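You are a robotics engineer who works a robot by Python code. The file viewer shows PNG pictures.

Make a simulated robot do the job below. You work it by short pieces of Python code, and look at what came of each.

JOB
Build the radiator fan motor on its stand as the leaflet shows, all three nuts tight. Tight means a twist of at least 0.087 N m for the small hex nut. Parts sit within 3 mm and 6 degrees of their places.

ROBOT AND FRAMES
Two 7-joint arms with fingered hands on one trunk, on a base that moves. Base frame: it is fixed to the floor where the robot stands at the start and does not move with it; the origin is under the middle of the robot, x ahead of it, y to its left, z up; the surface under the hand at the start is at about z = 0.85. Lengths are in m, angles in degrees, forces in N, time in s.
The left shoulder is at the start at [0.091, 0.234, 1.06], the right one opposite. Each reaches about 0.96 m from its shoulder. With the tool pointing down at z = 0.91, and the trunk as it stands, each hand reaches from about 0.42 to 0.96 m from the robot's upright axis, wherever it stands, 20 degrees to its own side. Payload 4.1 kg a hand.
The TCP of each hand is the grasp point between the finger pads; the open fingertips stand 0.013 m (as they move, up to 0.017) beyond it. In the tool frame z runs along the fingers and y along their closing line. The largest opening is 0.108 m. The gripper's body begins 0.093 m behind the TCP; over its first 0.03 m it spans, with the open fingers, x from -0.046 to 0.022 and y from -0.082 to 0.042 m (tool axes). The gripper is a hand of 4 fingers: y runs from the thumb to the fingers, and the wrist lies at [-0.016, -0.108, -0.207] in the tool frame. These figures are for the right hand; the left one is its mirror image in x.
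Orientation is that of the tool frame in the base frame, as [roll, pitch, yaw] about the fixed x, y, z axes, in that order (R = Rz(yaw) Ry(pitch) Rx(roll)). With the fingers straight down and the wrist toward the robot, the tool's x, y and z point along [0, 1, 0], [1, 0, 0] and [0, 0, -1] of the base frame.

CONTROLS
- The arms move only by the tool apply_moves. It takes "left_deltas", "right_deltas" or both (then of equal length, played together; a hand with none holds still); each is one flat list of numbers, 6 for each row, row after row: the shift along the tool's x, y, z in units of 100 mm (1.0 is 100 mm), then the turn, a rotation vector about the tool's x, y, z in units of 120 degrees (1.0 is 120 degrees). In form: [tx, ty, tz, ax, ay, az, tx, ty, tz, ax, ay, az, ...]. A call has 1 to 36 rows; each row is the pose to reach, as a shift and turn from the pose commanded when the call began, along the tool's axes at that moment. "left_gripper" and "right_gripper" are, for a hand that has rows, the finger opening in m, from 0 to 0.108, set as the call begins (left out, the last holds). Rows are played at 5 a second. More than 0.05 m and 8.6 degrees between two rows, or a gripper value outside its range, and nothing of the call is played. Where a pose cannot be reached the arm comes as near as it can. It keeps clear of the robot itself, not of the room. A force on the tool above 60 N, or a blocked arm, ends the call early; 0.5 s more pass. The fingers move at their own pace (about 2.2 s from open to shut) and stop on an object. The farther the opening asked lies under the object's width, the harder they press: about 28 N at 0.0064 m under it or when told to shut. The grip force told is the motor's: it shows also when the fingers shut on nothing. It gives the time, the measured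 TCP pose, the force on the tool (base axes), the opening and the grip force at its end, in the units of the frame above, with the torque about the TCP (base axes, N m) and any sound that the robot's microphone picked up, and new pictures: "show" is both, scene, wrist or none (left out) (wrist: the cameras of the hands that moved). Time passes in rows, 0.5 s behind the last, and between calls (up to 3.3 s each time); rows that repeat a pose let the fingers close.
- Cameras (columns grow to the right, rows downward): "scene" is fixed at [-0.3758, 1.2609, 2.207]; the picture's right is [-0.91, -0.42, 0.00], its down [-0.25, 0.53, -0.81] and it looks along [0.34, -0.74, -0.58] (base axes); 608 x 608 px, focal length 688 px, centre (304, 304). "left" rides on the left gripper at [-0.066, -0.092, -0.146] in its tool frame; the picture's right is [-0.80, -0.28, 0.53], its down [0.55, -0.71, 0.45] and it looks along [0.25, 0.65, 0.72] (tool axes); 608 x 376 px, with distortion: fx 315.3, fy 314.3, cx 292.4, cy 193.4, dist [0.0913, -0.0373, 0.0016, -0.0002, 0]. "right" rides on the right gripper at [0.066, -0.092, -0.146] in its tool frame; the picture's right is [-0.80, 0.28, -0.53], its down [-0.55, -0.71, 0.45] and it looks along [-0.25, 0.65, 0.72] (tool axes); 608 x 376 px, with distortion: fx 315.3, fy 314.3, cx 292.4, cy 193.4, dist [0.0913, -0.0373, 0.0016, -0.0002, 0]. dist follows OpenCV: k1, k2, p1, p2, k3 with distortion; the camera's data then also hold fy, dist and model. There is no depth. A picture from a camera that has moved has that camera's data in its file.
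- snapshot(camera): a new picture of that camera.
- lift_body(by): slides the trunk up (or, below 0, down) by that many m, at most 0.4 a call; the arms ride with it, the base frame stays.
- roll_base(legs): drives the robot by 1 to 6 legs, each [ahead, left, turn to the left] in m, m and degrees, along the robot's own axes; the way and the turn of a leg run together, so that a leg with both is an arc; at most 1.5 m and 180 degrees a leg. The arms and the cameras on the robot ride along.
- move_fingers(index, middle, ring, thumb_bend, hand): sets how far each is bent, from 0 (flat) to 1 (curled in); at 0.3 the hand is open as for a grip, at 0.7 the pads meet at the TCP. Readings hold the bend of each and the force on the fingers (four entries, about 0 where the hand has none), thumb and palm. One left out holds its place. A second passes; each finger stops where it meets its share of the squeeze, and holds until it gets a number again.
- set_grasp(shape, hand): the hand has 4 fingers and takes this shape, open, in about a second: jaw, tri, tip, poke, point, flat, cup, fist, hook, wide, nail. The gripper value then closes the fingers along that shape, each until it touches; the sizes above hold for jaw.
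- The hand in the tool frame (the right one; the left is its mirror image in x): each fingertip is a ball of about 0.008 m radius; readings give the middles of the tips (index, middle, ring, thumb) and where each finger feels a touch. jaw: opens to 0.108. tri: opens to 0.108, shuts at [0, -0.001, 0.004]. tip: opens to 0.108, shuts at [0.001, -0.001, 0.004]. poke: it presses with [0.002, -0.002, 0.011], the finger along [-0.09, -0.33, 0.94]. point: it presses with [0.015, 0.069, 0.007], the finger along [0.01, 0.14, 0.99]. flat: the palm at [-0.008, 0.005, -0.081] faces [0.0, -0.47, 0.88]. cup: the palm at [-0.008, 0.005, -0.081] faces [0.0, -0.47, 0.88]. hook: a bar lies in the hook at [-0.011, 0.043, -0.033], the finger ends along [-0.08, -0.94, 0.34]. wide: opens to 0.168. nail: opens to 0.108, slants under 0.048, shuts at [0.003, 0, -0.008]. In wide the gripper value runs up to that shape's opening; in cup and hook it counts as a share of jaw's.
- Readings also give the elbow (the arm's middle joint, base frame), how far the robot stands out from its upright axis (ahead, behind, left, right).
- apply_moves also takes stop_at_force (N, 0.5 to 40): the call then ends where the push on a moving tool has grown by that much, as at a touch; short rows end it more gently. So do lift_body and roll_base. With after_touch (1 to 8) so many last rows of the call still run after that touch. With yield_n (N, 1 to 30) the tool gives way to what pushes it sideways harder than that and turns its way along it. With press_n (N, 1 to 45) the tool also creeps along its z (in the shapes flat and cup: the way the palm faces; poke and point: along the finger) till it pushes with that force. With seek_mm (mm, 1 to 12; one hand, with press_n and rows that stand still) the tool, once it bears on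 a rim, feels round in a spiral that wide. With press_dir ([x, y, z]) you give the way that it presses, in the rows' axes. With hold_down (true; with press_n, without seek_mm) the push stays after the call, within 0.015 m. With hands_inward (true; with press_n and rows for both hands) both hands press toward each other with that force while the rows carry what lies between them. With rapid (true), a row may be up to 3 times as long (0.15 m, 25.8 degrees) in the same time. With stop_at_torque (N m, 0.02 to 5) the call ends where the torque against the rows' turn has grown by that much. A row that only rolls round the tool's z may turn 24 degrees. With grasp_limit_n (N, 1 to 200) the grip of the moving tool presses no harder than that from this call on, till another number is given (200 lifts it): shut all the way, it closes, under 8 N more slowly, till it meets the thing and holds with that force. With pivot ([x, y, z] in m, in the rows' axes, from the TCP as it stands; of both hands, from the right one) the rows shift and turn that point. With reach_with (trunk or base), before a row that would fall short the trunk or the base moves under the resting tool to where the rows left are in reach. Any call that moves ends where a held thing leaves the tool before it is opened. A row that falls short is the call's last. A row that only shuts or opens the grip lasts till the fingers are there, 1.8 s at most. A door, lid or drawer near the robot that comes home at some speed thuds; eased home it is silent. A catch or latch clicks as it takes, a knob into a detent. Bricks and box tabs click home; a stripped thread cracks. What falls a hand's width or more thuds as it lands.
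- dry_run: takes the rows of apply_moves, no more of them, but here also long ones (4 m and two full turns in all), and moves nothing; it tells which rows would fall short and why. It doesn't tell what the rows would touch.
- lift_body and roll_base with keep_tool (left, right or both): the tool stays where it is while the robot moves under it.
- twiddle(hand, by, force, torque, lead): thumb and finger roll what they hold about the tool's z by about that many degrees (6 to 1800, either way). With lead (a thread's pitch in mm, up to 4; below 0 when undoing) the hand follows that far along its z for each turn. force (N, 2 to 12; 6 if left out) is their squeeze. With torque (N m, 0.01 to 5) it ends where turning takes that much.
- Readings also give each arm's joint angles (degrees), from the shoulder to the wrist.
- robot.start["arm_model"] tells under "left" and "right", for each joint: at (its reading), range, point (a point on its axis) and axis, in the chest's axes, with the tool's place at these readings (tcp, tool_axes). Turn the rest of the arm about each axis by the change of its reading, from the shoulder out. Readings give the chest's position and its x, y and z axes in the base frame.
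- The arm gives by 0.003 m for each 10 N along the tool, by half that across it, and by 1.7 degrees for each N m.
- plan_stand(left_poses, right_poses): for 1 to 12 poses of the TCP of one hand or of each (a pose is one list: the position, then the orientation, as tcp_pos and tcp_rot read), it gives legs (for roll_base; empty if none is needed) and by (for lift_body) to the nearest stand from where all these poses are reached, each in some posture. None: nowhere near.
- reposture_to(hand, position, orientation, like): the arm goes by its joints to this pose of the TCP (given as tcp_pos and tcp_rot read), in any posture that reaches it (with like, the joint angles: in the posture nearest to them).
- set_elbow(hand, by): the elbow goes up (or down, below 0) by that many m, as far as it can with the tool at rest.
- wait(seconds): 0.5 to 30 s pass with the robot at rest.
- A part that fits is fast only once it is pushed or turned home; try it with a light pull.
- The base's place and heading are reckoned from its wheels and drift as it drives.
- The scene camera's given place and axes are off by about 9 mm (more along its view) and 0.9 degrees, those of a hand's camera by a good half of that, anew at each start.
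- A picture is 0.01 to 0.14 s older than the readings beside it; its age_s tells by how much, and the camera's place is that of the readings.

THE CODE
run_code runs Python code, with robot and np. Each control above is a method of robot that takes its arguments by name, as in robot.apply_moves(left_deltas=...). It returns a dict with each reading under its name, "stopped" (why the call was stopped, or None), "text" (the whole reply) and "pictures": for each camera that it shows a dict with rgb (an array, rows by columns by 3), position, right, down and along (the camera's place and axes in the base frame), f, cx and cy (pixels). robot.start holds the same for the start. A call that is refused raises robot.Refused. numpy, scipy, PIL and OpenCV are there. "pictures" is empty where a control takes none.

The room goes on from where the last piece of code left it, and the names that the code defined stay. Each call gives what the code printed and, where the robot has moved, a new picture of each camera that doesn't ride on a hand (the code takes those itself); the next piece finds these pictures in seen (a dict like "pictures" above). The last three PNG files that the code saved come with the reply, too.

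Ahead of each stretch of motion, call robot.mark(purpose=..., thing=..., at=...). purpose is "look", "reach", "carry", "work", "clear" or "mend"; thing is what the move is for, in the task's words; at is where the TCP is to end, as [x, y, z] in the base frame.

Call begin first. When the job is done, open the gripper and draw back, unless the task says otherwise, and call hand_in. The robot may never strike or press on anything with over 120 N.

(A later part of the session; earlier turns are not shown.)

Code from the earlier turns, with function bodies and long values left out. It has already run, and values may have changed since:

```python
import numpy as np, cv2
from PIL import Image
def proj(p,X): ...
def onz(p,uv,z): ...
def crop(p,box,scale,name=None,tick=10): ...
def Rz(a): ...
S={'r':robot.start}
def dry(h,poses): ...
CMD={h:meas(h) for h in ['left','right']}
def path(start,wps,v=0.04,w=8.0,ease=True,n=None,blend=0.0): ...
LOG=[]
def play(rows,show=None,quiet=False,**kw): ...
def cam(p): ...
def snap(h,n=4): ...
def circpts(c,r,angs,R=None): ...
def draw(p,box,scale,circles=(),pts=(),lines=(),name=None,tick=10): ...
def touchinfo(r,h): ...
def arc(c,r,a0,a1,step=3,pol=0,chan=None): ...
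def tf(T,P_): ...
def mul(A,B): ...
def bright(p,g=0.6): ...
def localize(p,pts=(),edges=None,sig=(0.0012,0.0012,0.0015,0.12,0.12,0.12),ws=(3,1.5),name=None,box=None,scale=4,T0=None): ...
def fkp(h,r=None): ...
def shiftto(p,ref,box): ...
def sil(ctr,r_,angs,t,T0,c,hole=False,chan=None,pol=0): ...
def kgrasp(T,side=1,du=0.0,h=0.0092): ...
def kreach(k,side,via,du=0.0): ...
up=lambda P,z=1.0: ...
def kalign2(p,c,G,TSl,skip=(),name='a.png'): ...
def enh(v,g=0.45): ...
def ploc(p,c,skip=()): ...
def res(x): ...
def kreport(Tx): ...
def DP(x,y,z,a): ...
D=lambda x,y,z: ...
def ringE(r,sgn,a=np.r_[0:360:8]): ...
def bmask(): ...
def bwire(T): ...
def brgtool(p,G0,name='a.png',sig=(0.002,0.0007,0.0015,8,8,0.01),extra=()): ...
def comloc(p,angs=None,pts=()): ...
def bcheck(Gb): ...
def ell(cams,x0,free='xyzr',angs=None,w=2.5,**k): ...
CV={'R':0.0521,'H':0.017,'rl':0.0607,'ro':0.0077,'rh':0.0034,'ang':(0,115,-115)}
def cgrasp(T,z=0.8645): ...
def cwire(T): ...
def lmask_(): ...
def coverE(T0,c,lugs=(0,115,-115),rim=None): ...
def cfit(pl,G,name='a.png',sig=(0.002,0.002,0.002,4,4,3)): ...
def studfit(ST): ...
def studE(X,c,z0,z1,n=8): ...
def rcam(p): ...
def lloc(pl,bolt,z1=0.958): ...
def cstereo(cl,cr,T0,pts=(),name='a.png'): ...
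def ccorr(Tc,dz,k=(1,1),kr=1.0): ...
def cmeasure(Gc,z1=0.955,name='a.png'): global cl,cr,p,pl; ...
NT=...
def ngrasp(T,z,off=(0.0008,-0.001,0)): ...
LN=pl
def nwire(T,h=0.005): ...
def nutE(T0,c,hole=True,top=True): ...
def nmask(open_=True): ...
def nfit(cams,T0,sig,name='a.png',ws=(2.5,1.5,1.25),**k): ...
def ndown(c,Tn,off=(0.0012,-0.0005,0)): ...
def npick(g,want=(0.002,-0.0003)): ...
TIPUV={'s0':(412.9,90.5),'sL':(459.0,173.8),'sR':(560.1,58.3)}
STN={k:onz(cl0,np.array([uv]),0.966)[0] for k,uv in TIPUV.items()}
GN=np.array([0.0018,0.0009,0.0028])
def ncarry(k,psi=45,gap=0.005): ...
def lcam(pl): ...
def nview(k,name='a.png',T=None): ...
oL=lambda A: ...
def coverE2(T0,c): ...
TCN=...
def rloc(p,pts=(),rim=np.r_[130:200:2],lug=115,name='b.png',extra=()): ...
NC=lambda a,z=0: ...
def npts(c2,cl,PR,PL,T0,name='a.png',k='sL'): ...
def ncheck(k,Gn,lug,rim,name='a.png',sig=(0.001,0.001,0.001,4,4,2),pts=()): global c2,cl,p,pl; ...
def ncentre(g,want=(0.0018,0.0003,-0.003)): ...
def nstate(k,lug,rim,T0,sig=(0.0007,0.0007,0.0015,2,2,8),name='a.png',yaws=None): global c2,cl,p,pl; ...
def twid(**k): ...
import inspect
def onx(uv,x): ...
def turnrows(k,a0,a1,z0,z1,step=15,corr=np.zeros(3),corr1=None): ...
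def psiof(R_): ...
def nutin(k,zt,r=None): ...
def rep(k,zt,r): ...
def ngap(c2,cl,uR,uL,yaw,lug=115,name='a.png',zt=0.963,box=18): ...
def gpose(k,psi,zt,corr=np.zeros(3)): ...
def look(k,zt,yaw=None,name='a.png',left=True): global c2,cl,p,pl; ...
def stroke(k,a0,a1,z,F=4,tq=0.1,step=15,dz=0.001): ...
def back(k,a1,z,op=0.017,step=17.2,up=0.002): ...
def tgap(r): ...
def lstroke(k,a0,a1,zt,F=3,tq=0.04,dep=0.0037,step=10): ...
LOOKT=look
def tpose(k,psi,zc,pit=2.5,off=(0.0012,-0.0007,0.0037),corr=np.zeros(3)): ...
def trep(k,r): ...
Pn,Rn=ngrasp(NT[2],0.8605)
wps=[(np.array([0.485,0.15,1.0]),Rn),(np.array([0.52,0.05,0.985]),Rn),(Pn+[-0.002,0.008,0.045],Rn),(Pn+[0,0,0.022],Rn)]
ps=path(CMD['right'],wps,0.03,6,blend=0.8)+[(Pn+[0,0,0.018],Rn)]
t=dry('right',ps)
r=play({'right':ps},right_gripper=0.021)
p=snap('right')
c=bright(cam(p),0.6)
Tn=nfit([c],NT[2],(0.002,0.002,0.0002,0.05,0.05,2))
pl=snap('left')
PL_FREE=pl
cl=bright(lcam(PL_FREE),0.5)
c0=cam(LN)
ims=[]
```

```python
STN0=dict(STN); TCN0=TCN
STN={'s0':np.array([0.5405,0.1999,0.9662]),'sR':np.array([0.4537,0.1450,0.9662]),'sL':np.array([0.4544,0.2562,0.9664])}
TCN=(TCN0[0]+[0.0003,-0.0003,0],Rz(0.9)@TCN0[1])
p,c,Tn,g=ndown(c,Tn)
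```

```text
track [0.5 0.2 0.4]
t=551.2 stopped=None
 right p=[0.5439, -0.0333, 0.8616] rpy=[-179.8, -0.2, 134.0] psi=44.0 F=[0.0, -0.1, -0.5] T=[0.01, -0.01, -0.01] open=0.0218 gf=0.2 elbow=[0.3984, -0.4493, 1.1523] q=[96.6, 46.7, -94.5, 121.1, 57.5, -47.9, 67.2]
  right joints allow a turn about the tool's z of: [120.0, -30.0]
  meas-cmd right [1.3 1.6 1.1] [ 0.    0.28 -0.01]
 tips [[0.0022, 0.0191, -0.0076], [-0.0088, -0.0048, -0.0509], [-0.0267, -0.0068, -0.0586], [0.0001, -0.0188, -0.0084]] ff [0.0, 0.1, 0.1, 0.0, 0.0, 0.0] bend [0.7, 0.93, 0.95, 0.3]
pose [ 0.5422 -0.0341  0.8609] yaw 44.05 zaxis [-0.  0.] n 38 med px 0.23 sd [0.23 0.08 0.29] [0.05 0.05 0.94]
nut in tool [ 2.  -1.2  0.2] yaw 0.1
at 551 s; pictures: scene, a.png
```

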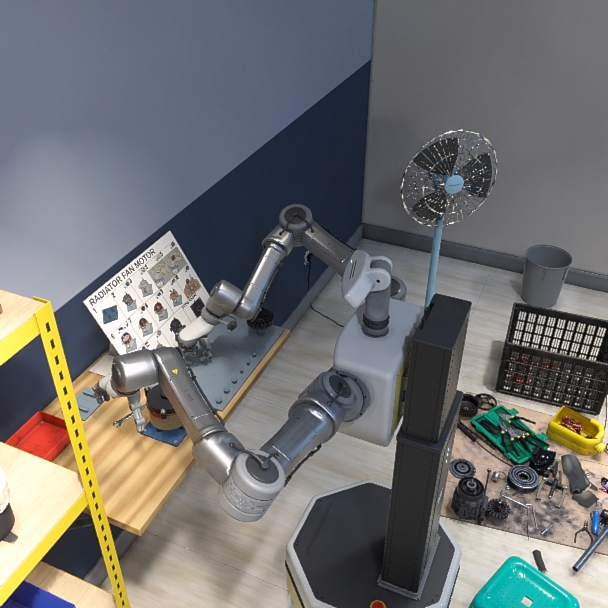

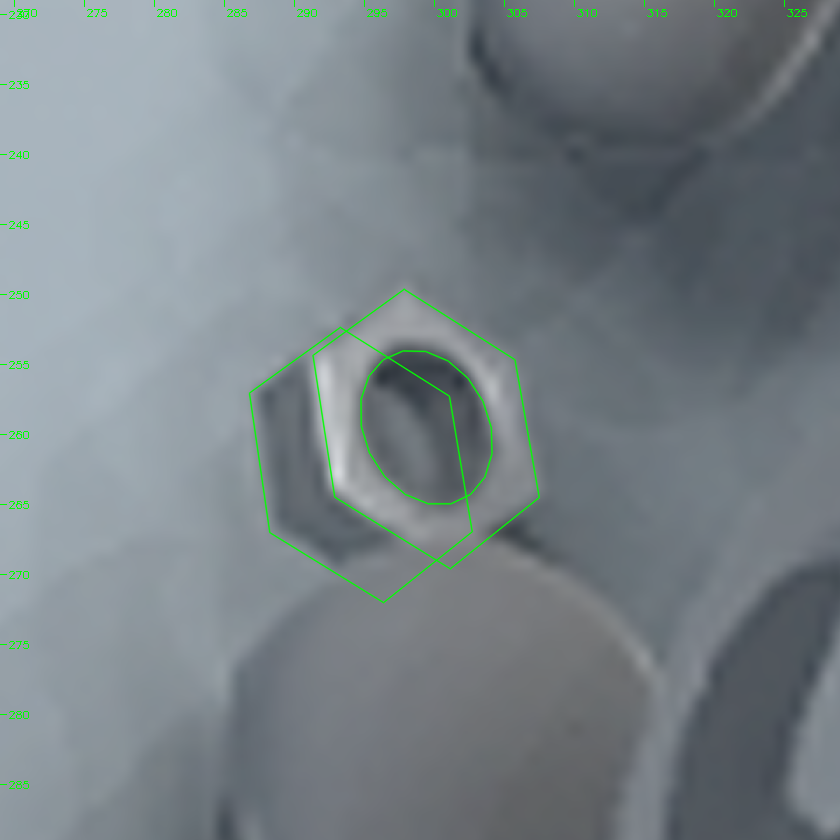

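```python
r=npick(g)
robot.mark(purpose='carry',thing='second nut',at=[0.454,0.145,0.966])
p0,R_=CMD['right']
r=play({'right':[(p0+[0,0,z],R_) for z in (0.003,0.009,0.017,0.025)]}); touchinfo(r,'right'); print(r.get('right_touch'))
p=snap('right'); c=bright(cam(p),0.6); Image.fromarray(crop(c,(265,225,335,295),12,tick=5)).save('a.png')
```

```text
CMD reset to measured
t=552.7 stopped=None
 right p=[0.5435, -0.0352, 0.8579] rpy=[-179.9, -0.2, 134.0] psi=44.0 F=[0.8, 1.3, 4.8] T=[0.05, -0.03, 0.0] open=0.0213 gf=0.0 elbow=[0.3978, -0.4479, 1.1477] q=[95.9, 46.7, -94.5, 121.2, 56.4, -47.9, 67.5]
  left_mean force: [0.01, 0.24, 0.31]
  right_mean force: [0.29, 0.49, 1.44]
  right_touch: [[0.0049, 0.0164, 0.0012], None, None, None]
  right joints allow a turn about the tool's z of: [120.0, -30.0]
  meas-cmd right [0. 0. 0.] [0. 0. 0.]
 tips [[0.0017, 0.0182, -0.0084], [-0.0088, -0.0048, -0.0509], [-0.0267, -0.0068, -0.0586], [0.0001, -0.0188, -0.0084]] ff [4.1, 0.0, 0.0, 0.0, 0.0, 0.0] bend [0.71, 0.93, 0.95, 0.3]
  CMD reset to measured
t=555.4 stopped=None
 right p=[0.5434, -0.0356, 0.8581] rpy=[180.0, -0.2, 133.9] psi=43.9 F=[0.2, -0.1, 3.2] T=[0.03, 0.02, 0.02] open=0.0061 gf=5.1 elbow=[0.3978, -0.4479, 1.1477] q=[96.0, 46.7, -94.5, 121.2, 56.7, -47.9, 67.4]
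  left_mean force: [0.15, 0.12, 0.28]
  right_mean force: [-0.14, 0.1, 3.23]
  right_touch: [[0.002, 0.0061, -0.0037], None, None, [0.0014, -0.0044, -0.0027]]
  right joints allow a turn about the tool's z of: [120.0, -30.0]
  meas-cmd right [0. 0. 0.] [0. 0. 0.]
 tips [[0.0025, 0.0097, -0.008], [-0.0097, -0.0025, -0.062], [-0.0272, -0.0052, -0.0689], [0.0028, -0.01, -0.0083]] ff [4.4, 0.0, 0.0, 0.0, 4.1, 0.0] bend [0.73, 1.0, 1.0, 0.3]
t=556.7 stopped=None
 right p=[0.543, -0.0346, 0.8817] rpy=[-179.8, -0.3, 134.0] psi=44.0 F=[0.0, 0.4, 0.7] T=[-0.05, -0.01, -0.02] open=0.0046 gf=2.7 elbow=[0.3922, -0.4497, 1.1646] q=[98.5, 47.7, -93.3, 121.5, 60.9, -48.4, 65.8]
  right_touch: [[0.0001, 0.0061, -0.0003], None, None, [-0.0006, -0.0034, -0.0012]]
  right joints allow a turn about the tool's z of: [150.0, -210.0]
  meas-cmd right [-0.4  1.  -1.4] [-0.07  0.21  0.1 ]
 tips [[0.0025, 0.0097, -0.008], [-0.0097, -0.0025, -0.062], [-0.0272, -0.0052, -0.0689], [0.0021, -0.0091, -0.0089]] ff [2.7, 0.0, 0.0, 0.1, 2.6, 0.0] bend [0.73, 1.0, 1.0, 0.3]
[[0.0001, 0.0061, -0.0003], None, None, [-0.0006, -0.0034, -0.0012]]
at 557 s; pictures: scene, a.png
```

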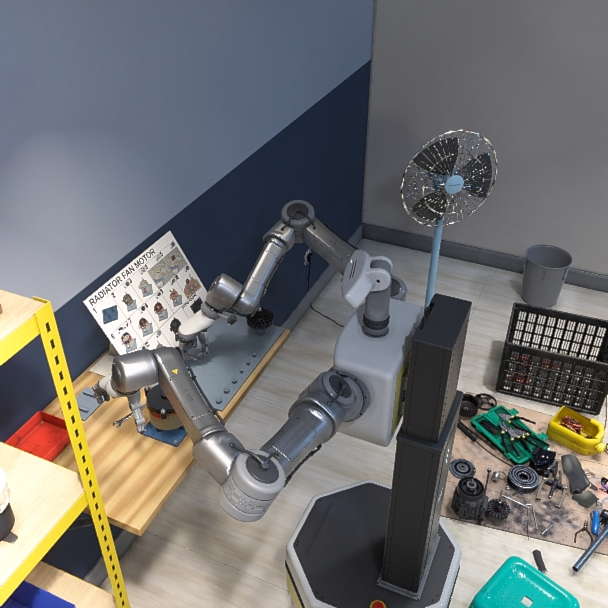

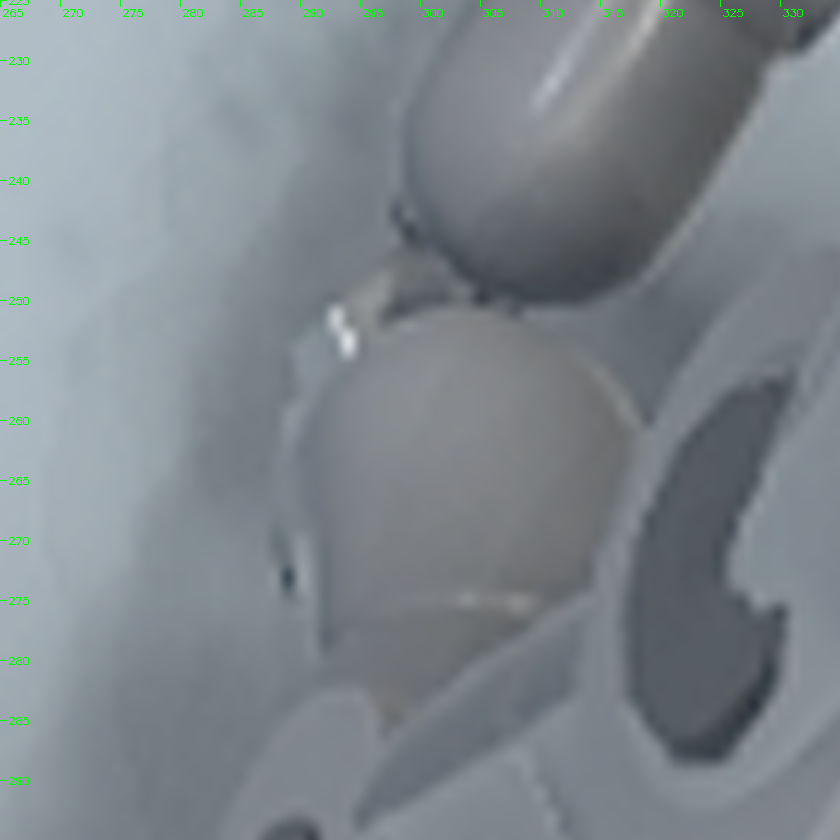

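```python
GN=np.array([0.0012,0.0012,0.0038])
r=ncarry('sR'); print(r.get('right_touch'))
p,pl,c,cl,T=nview('sR')
Image.fromarray(np.hstack([bright(p,0.6)['rgb'],bright(pl,0.5)['rgb']]).astype(np.uint8)).resize((1824,564),Image.BICUBIC).save('b.png')
```

```text
13 every row is in reach
right fingertips at the last pose, as now bent (base frame): [[0.457, 0.153, 0
t=559.8 stopped=None
 right p=[0.4531, 0.1442, 0.9724] rpy=[179.9, 0.3, 135.1] psi=45.1 F=[1.1, 0.0, -0.1] T=[-0.03, 0.01, -0.01] open=0.0053 gf=3.2 elbow=[0.3955, -0.2831, 1.24] q=[114.8, 26.7, -85.7, 113.9, 72.2, -57.4, 77.9]
  right_touch: [[0.0007, 0.0073, 0.0], None, None, [-0.0011, -0.0036, -0.001]]
  right joints allow a turn about the tool's z of: [80.0, -150.0]
  meas-cmd right [-0.6  0.9 -2.6] [-0.14 -0.28  0.1 ]
 tips [[0.0025, 0.0097, -0.008], [-0.0085, -0.0028, -0.0577], [-0.0269, -0.0066, -0.0669], [0.0021, -0.0091, -0.0089]] ff [1.9, 0.1, 0.0, 0.0, 1.7, 0.0] bend [0.73, 0.98, 0.99, 0.3]
[[0.0007, 0.0073, 0.0], None, None, [-0.0011, -0.0036, -0.001]]
lshift [-0.14  0.23] [0.97, 0.98, 0.94]
at 560 s; pictures: scene, a.png, b.png
```

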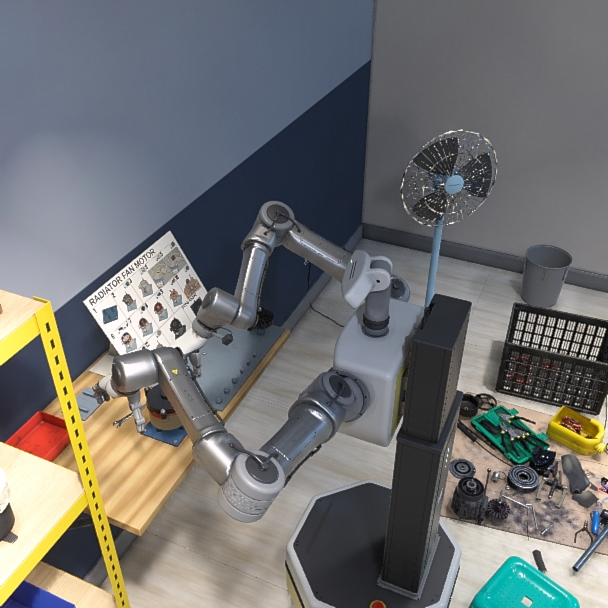

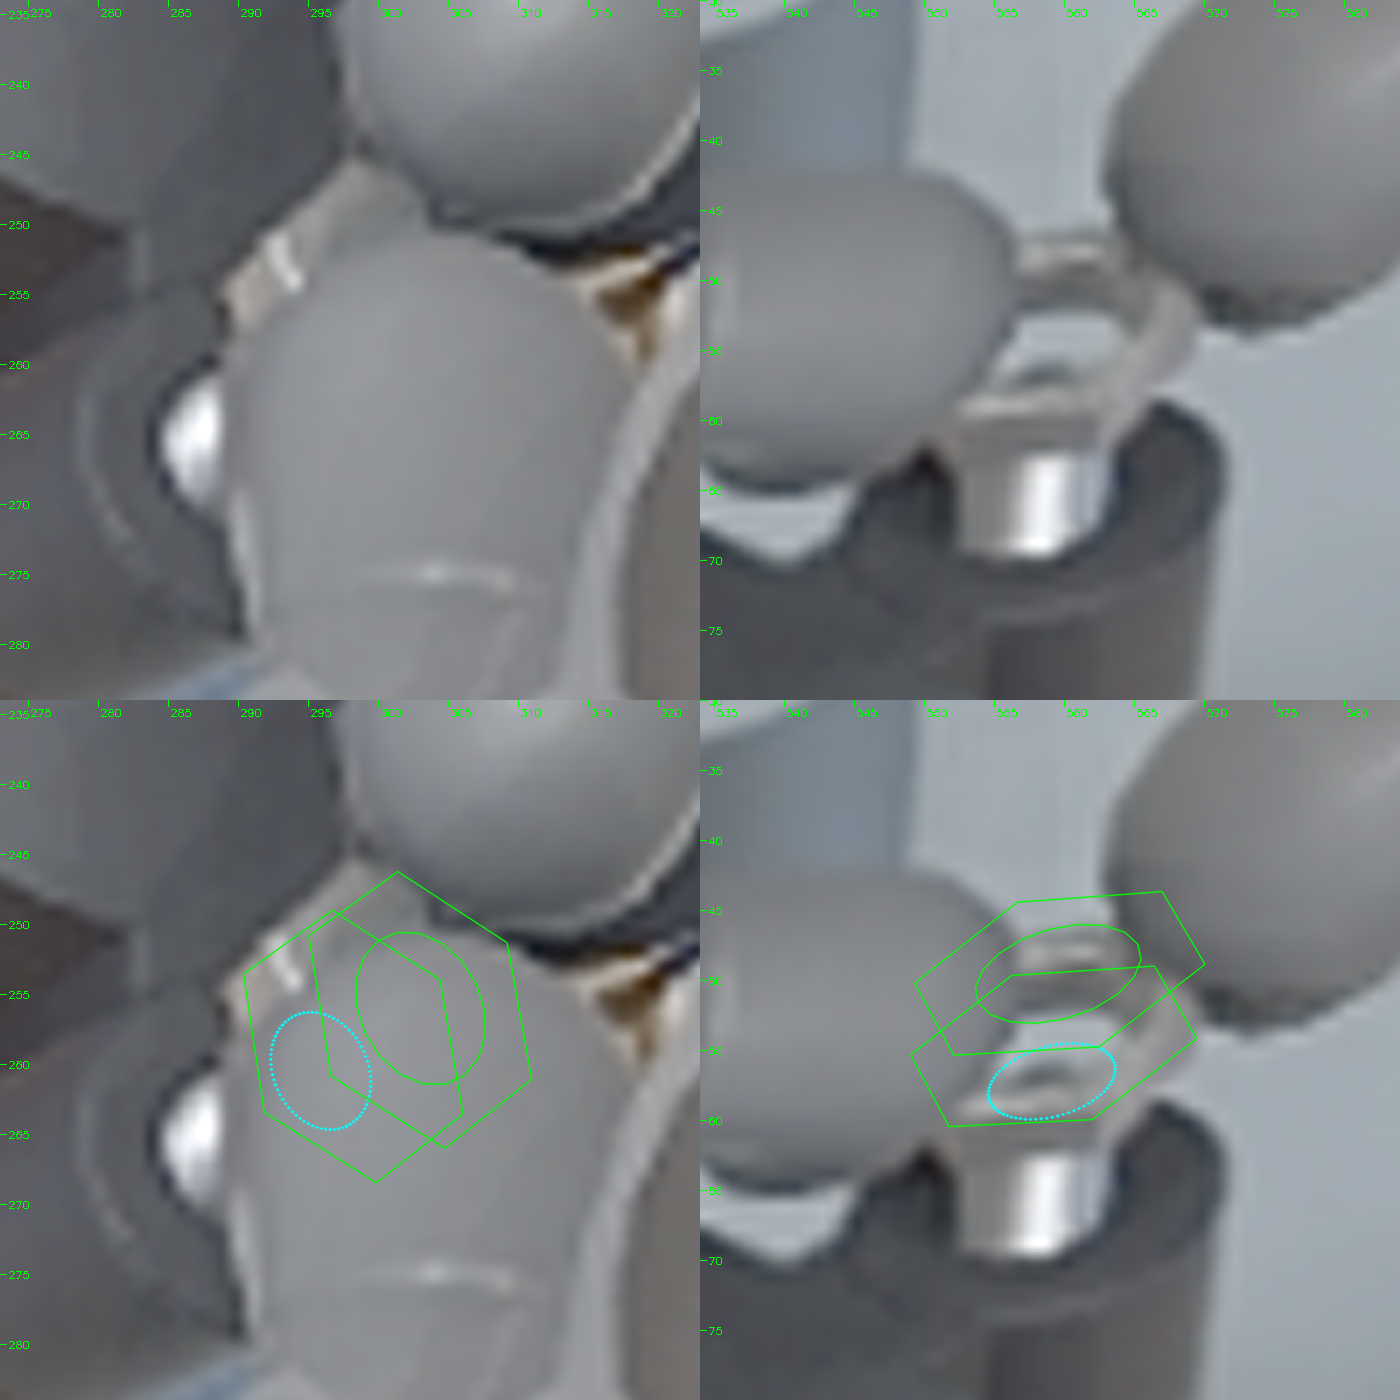

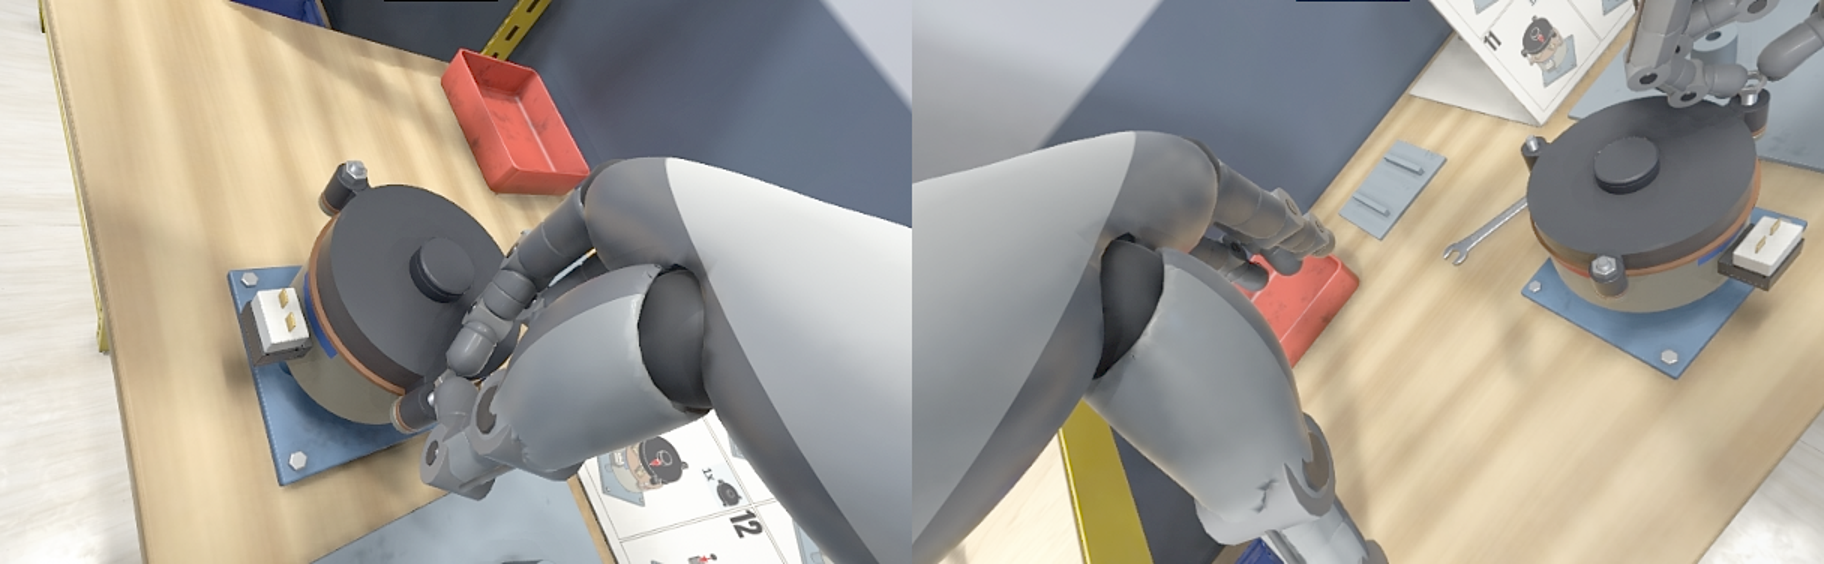

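```python
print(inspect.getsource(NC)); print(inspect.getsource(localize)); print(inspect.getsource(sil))
def rloc2(p,rim,lugs,name='b.png',box=(190,90,380,320),boss=True):
    pb=bright(p,0.5); pb.pop('Tfit',None); c=cam(pb); m=np.full((376,608),255,np.uint8)
    cv2.fillPoly(m,[np.array([(608,140),(450,98),(390,100),(340,160),(305,205),(295,236),(296,245),(287,250),(286,262),(287,282),(277,300),(277,324),(320,336),(334,314),(372,322),(420,376),(608,376)])],0)
    E=[sil((0,0,0),CV['R'],rim,CV['H'],TCN,c),arc((0,0,0),CV['R'],rim[0],rim[-1],2)]
    for lug in lugs: E+=[sil(oL(lug),CV['ro'],lug+np.arange(-120,121,8),CV['H'],TCN,c),arc(oL(lug),CV['ro'],lug-120,lug+120,8)]
    W=[]
    for e in E:
        e=dict(e,P=tf(TCN,e['P']),T=e['T']@TCN[1].T,O=e['O']@TCN[1].T); u=proj(c,e['P']).round().astype(int); ok=(u[:,0]>3)&(u[:,0]<604)&(u[:,1]>3)&(u[:,1]<372); u=np.clip(u,0,[607,375]); ok&=m[u[:,1],u[:,0]]>0
        for k in 'PTO': e[k]=e[k][ok]
        if ok.any(): W.append(e)
    c2=localize(pb,pts=(),edges=W,sig=(0.002,0.002,0.0012,0.15,0.15,0.3),ws=(3,2,1.5,1.25),name=name,box=box,scale=5); p['Tfit']=pb['Tfit']; return c2
c2=rloc2(p,np.r_[0:106:2,126:236:2],(115,-115)); cl=bright(lcam(pl),0.6)
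Image.fromarray(np.hstack([crop(bright(cam(p),1.0),(278,238,314,274),24,tick=2),crop(cl,(541,39,577,75),24,tick=2)])).save('a.png')
```

```text
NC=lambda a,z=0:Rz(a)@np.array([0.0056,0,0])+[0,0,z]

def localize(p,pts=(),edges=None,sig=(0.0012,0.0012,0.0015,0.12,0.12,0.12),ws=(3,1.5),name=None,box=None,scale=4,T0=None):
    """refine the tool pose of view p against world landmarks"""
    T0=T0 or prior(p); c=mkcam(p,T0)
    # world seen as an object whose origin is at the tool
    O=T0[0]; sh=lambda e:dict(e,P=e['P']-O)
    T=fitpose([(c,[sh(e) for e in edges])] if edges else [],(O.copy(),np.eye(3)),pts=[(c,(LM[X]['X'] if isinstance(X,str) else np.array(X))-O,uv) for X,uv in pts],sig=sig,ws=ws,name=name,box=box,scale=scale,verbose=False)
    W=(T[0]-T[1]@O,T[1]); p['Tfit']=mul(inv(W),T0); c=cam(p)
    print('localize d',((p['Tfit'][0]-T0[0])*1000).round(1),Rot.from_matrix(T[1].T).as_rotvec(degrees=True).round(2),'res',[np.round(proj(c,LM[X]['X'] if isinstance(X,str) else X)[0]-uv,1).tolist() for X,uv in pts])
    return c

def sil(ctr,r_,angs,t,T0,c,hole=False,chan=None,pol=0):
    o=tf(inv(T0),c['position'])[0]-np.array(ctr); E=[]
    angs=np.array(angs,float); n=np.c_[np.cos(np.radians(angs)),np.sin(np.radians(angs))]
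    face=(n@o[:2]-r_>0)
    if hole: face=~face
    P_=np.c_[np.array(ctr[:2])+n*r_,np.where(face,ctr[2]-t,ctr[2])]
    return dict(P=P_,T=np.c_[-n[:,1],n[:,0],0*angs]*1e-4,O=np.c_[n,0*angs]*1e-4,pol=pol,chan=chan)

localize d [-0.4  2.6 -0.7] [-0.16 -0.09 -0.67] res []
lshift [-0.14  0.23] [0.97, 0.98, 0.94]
at 560 s; pictures: b.png, a.png
```

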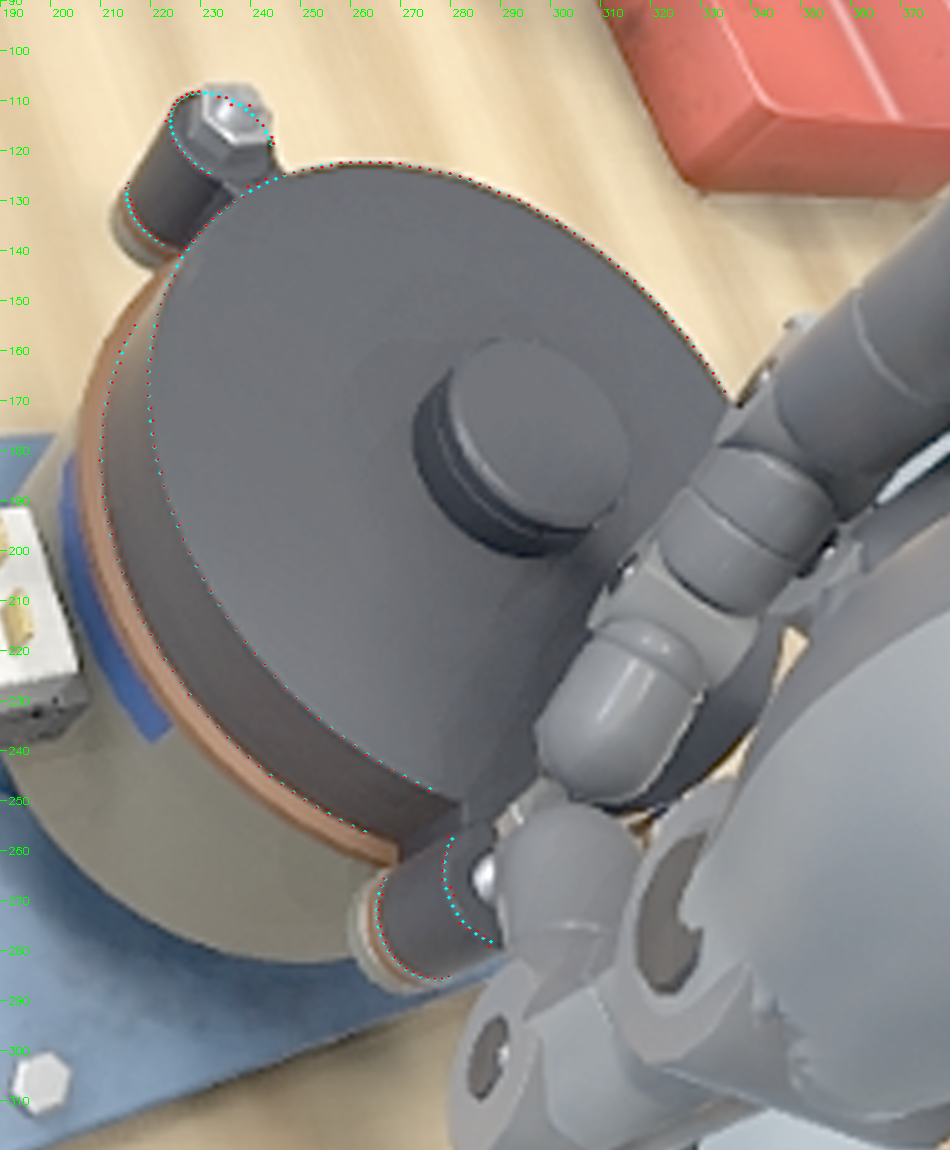

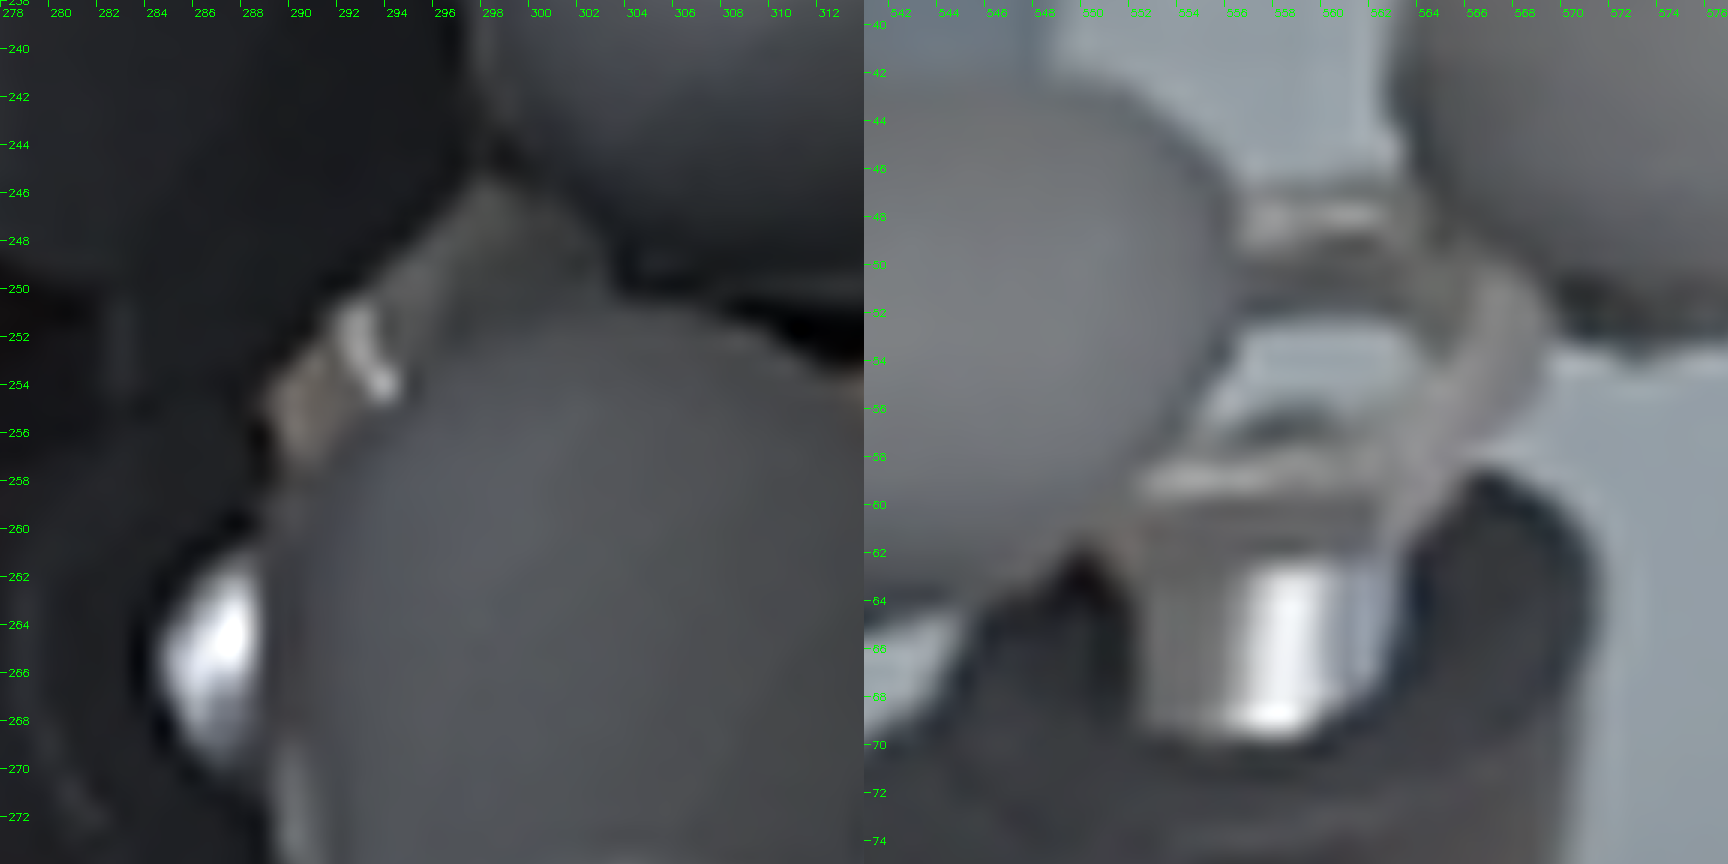

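```python
c2=bright(cam(p),1.0)
PR=[((30,0),(298.2,245.6)),((90,0),(292.3,250.8)),((90,-0.005),(288.9,254.3))]
PLp=[((30,0),(552,59.3)),((90,0),(562.7,58.3)),((90,-0.005),(562.7,61.9)),((150,0),(568.5,50.7)),((150,-0.005),(569.3,54.7))]
T0=(tf(c2['T'],np.array([0.0025,0.0015,-0.0005]))[0],Rz(45))
Tn,Gn=npts(c2,cl,PR,PLp,T0,k='sR')
print('stud base by right cam',proj(c2,np.r_[STN['sR'][:2],0.9574])[0].round(1))
```

```text
pose [0.4522 0.149  0.9747] yaw 52.38 zaxis [-1.08 12.43] n 16 med px 0.63 sd [0.12 0.12 0.18] [1.56 1.62 1.23]
res [[0.3, -0.5], [1.2, -0.3], [0.8, 0.6], [0.4, 0.9], [0.1, 0.1], [0.5, 0.4], [0.6, 0.6], [0.1, 0.5]]
bottom - tip (world) [-1.39  2.93  3.6 ] tool [ 3.03  1.07 -3.63] | top in tool [ 2.7  1.3 -2.7] normal in tool [9.1 8. ]
stud base by right cam [290.7 268.2]
at 560 s; pictures: a.png
```

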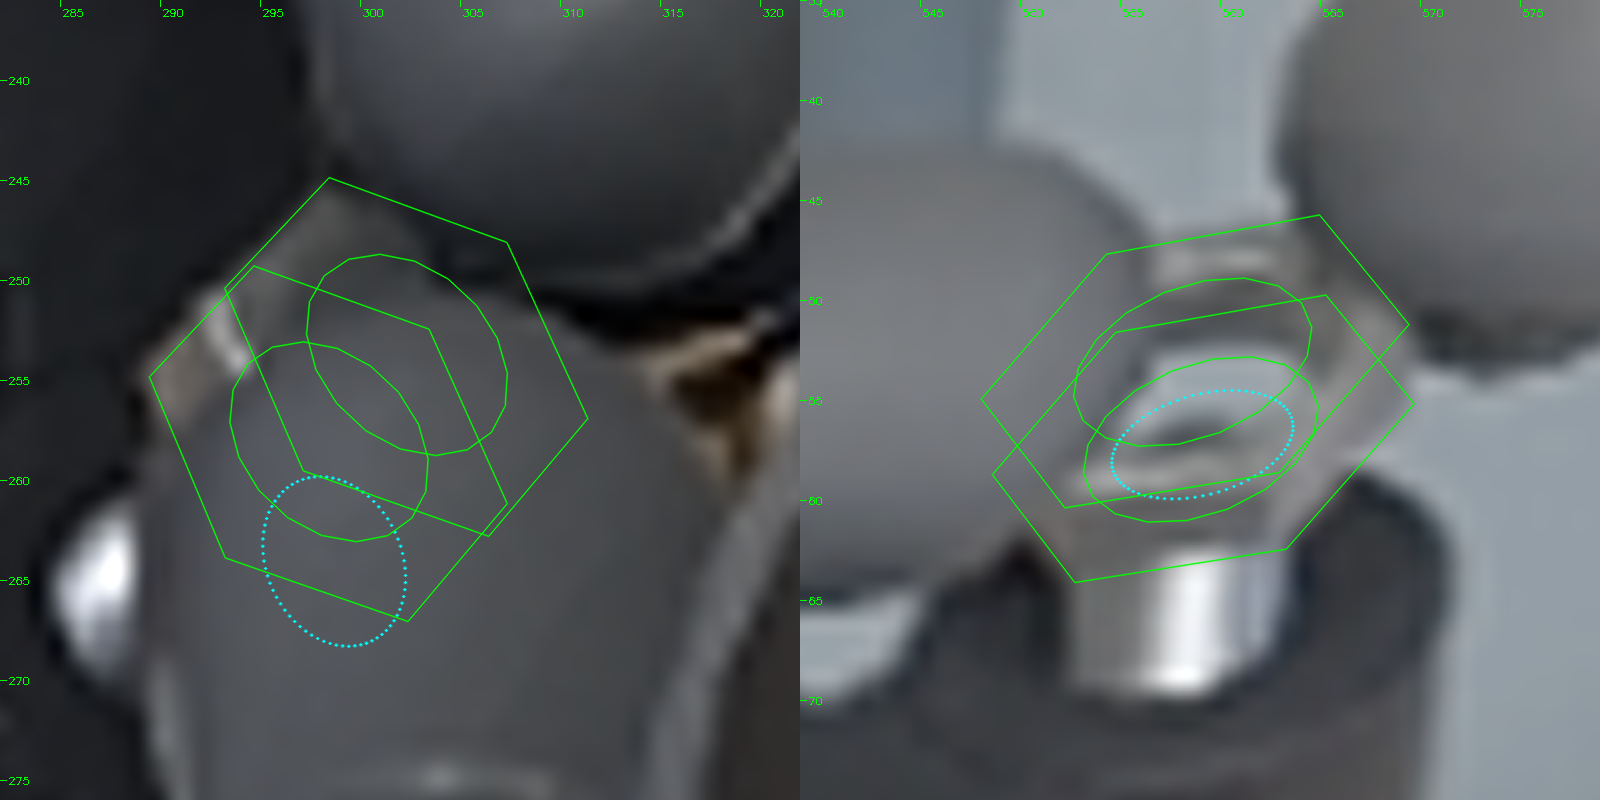

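```python
Sb=onz(c2,np.array([[288.7,266.0]]),0.9574)[0]; print('stud foot',Sb.round(4),'lug',tf(TCN,np.array(oL(-115)))[0].round(4))
STN['sR']=np.r_[Sb[:2],0.9662]
def anchor(cl,k,uv,z=0.9574):
    d=np.array(uv)-proj(cl,np.r_[STN[k][:2],z])[0]; q=dict(cl); q['cx']+=d[0]; q['cy']+=d[1]; print('anchor',d.round(2)); return q
cla=anchor(cl,'sR',(557.7,66.4))
Tn,Gn=npts(c2,cla,PR,PLp,T0,k='sR')
ims=[]
for q in (bright(c2,0.6),cla):
    u=proj(q,STN['sR']-[0,0,0.005])[0].round().astype(int); X=STN['sR']
    ims.append(draw(q,(u[0]-18,u[1]-16,u[0]+18,u[1]+16),22,lines=[circpts((X[0],X[1],0.9574),0.003,np.r_[0:361:20]),circpts((X[0],X[1],0.9574),CV['ro'],np.r_[0:361:10]),circpts((X[0],X[1],0.9662),0.002,np.r_[0:361:20])],tick=5))
Image.fromarray(np.hstack(ims)).save('b.png')
```

```text
stud foot [0.4529 0.1466 0.9574] lug [0.4535 0.1464 0.9576]
anchor [-0.52 -1.29]
pose [0.4519 0.149  0.9742] yaw 50.23 zaxis [-1.01 11.64] n 16 med px 0.28 sd [0.12 0.11 0.18] [1.57 1.62 1.25]
res [[-0.2, -0.2], [0.3, -0.3], [-0.1, 0.5], [0.0, 0.0], [-0.3, -0.4], [-0.0, -0.1], [0.5, 0.2], [-0.1, 0.2]]
bottom - tip (world) [-0.89  1.42  3.06] tool [ 1.61  0.36 -3.08] | top in tool [ 3.   1.1 -2.2] normal in tool [8.5 7.5]
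at 560 s; pictures: a.png, b.png
```

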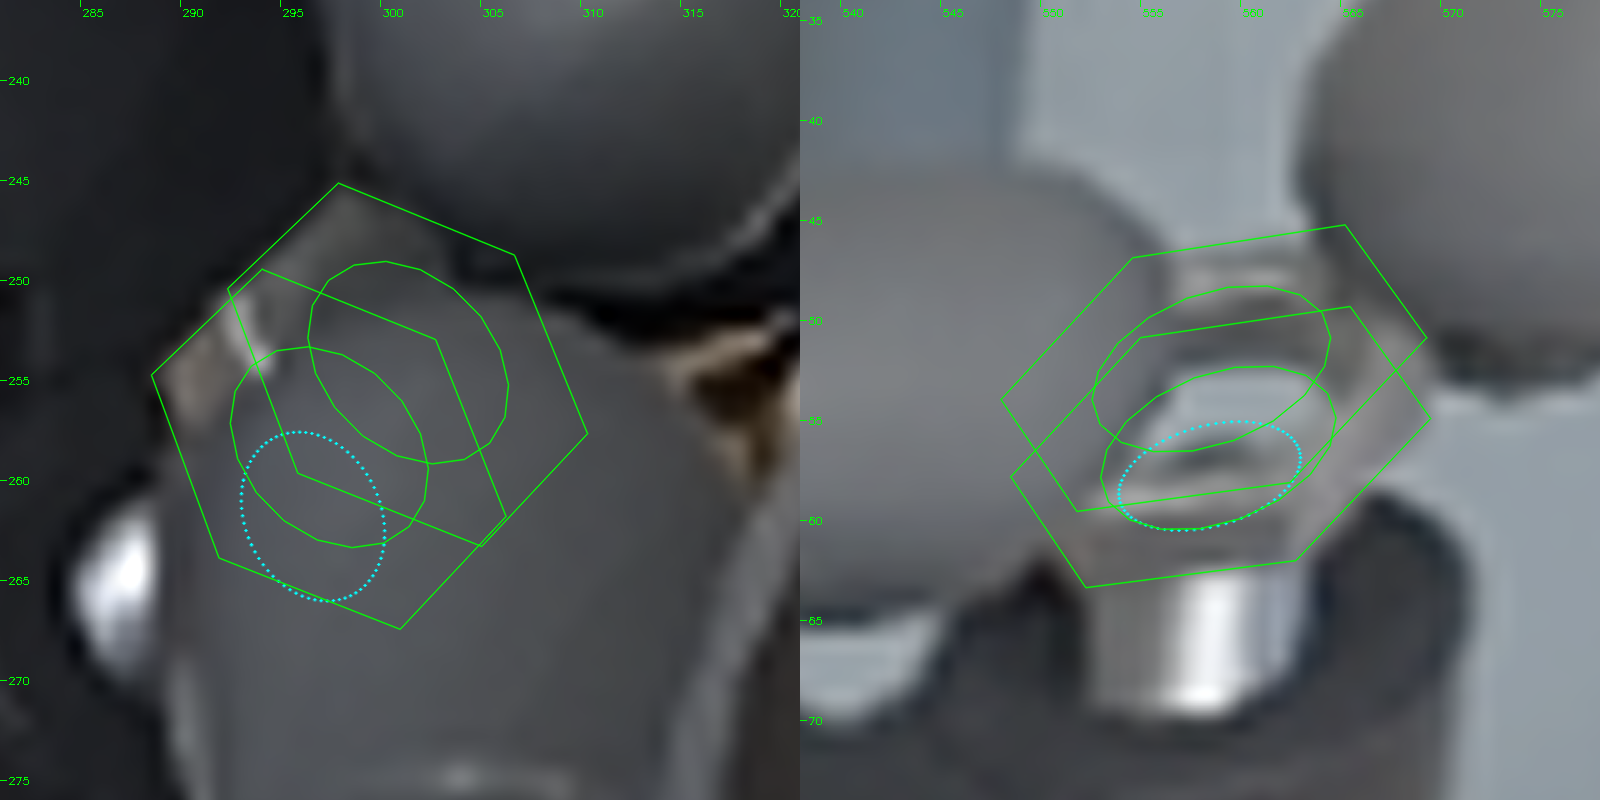

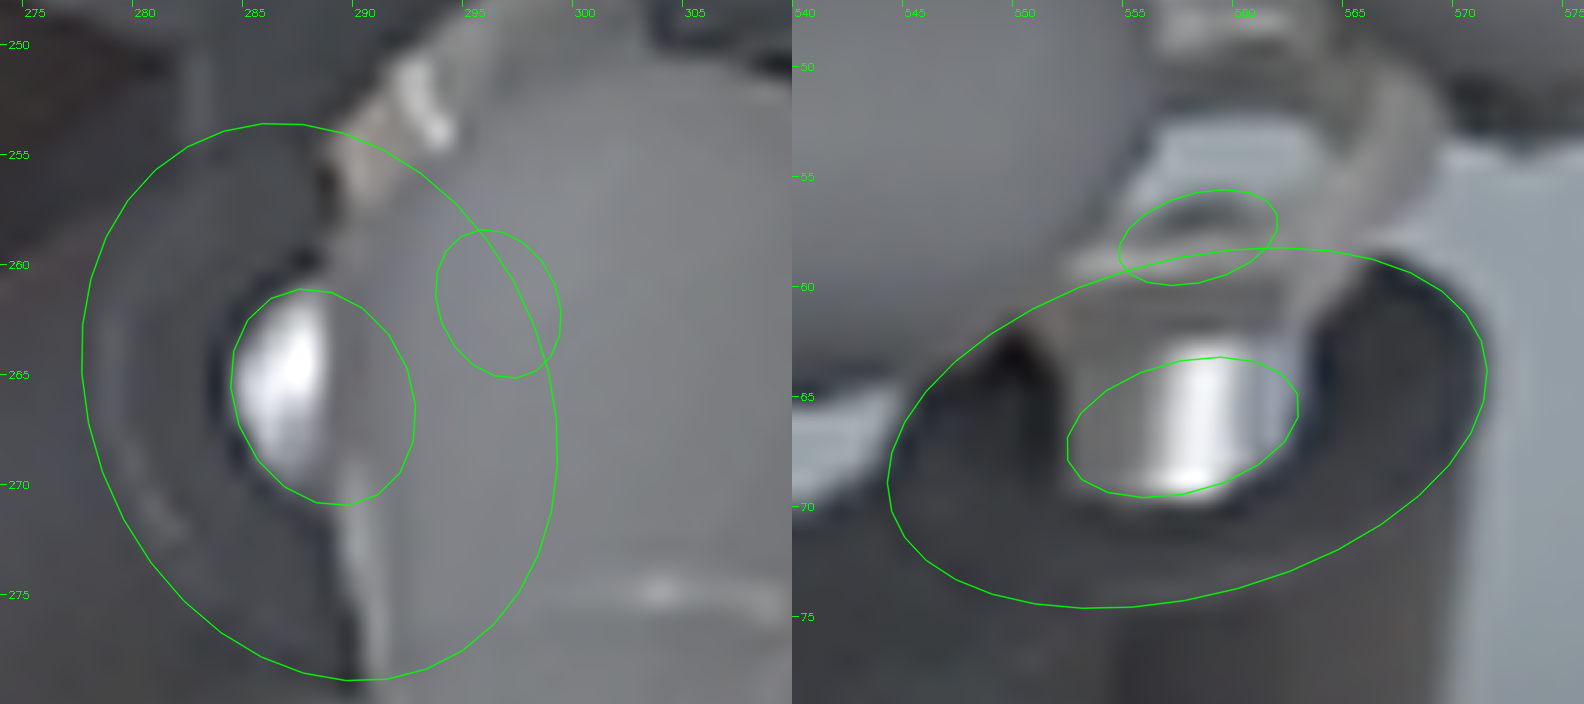

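```python
p0,R_=CMD['right']; d=np.array([0.00045,-0.00075,-0.0024]); f0=fkp('right')
r=play({'right':[(p0+d*[1,1,0.5],R_),(p0+d,R_)]},quiet=True); print('fk',((fkp('right')-f0)*1000).round(1),r['right_force'],r.get('right_touch'))
def ncheck2(k,Gn,rim,lugs,uvL,name='a.png'):
    global p,pl,c2,cl
    p=snap('right'); pl=snap('left'); cl=bright(lcam(pl),0.6); cl=anchor(cl,k,uvL) if uvL is not None else cl; c2=bright(rloc2(p,rim,lugs,name=None),0.8); T=mul(c2['T'],Gn)
    b=tf(T,np.array([0,0,-0.005]))[0]; print('rigid: bottom - tip world',((b-STN[k])*1000).round(2),'tool',(c2['T'][1].T@(b-STN[k])*1000).round(2)); ims=[]; X=STN[k]
    for q in (c2,cl):
        u=proj(q,STN[k]+[0,0,0.0])[0].round().astype(int); bx=(u[0]-18,u[1]-18,u[0]+18,u[1]+18)
        ims.append(np.vstack([crop(q,bx,20,tick=2),draw(q,bx,20,lines=nwire(T)+[circpts((X[0],X[1],0.9574),0.003,np.r_[0:361:20])],circles=[tuple(STN[k])+(0.002,)],tick=5)]))
    Image.fromarray(np.hstack(ims)).save(name); return T
RR_=np.r_[0:106:2,126:236:2]
T=ncheck2('sR',Gn,RR_,(115,-115),(557.7,66.4))
```

```text
fk [-0.2 -1.1 -1.6] [-0.4, -0.1, -1.0] [[-0.0004, 0.0068, -0.0013], None, None, [-0.0008, -0.0027, -0.0005]]
lshift [-0.1   0.27] [0.96, 0.98, 0.93]
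anchor [-0.56 -1.33]
localize d [-0.4  2.9 -0.2] [-0.18 -0.13 -0.66] res []
rigid: bottom - tip world [-1.19  0.44  0.81] tool [ 1.14 -0.54 -0.82]
at 561 s; pictures: scene, a.png
```

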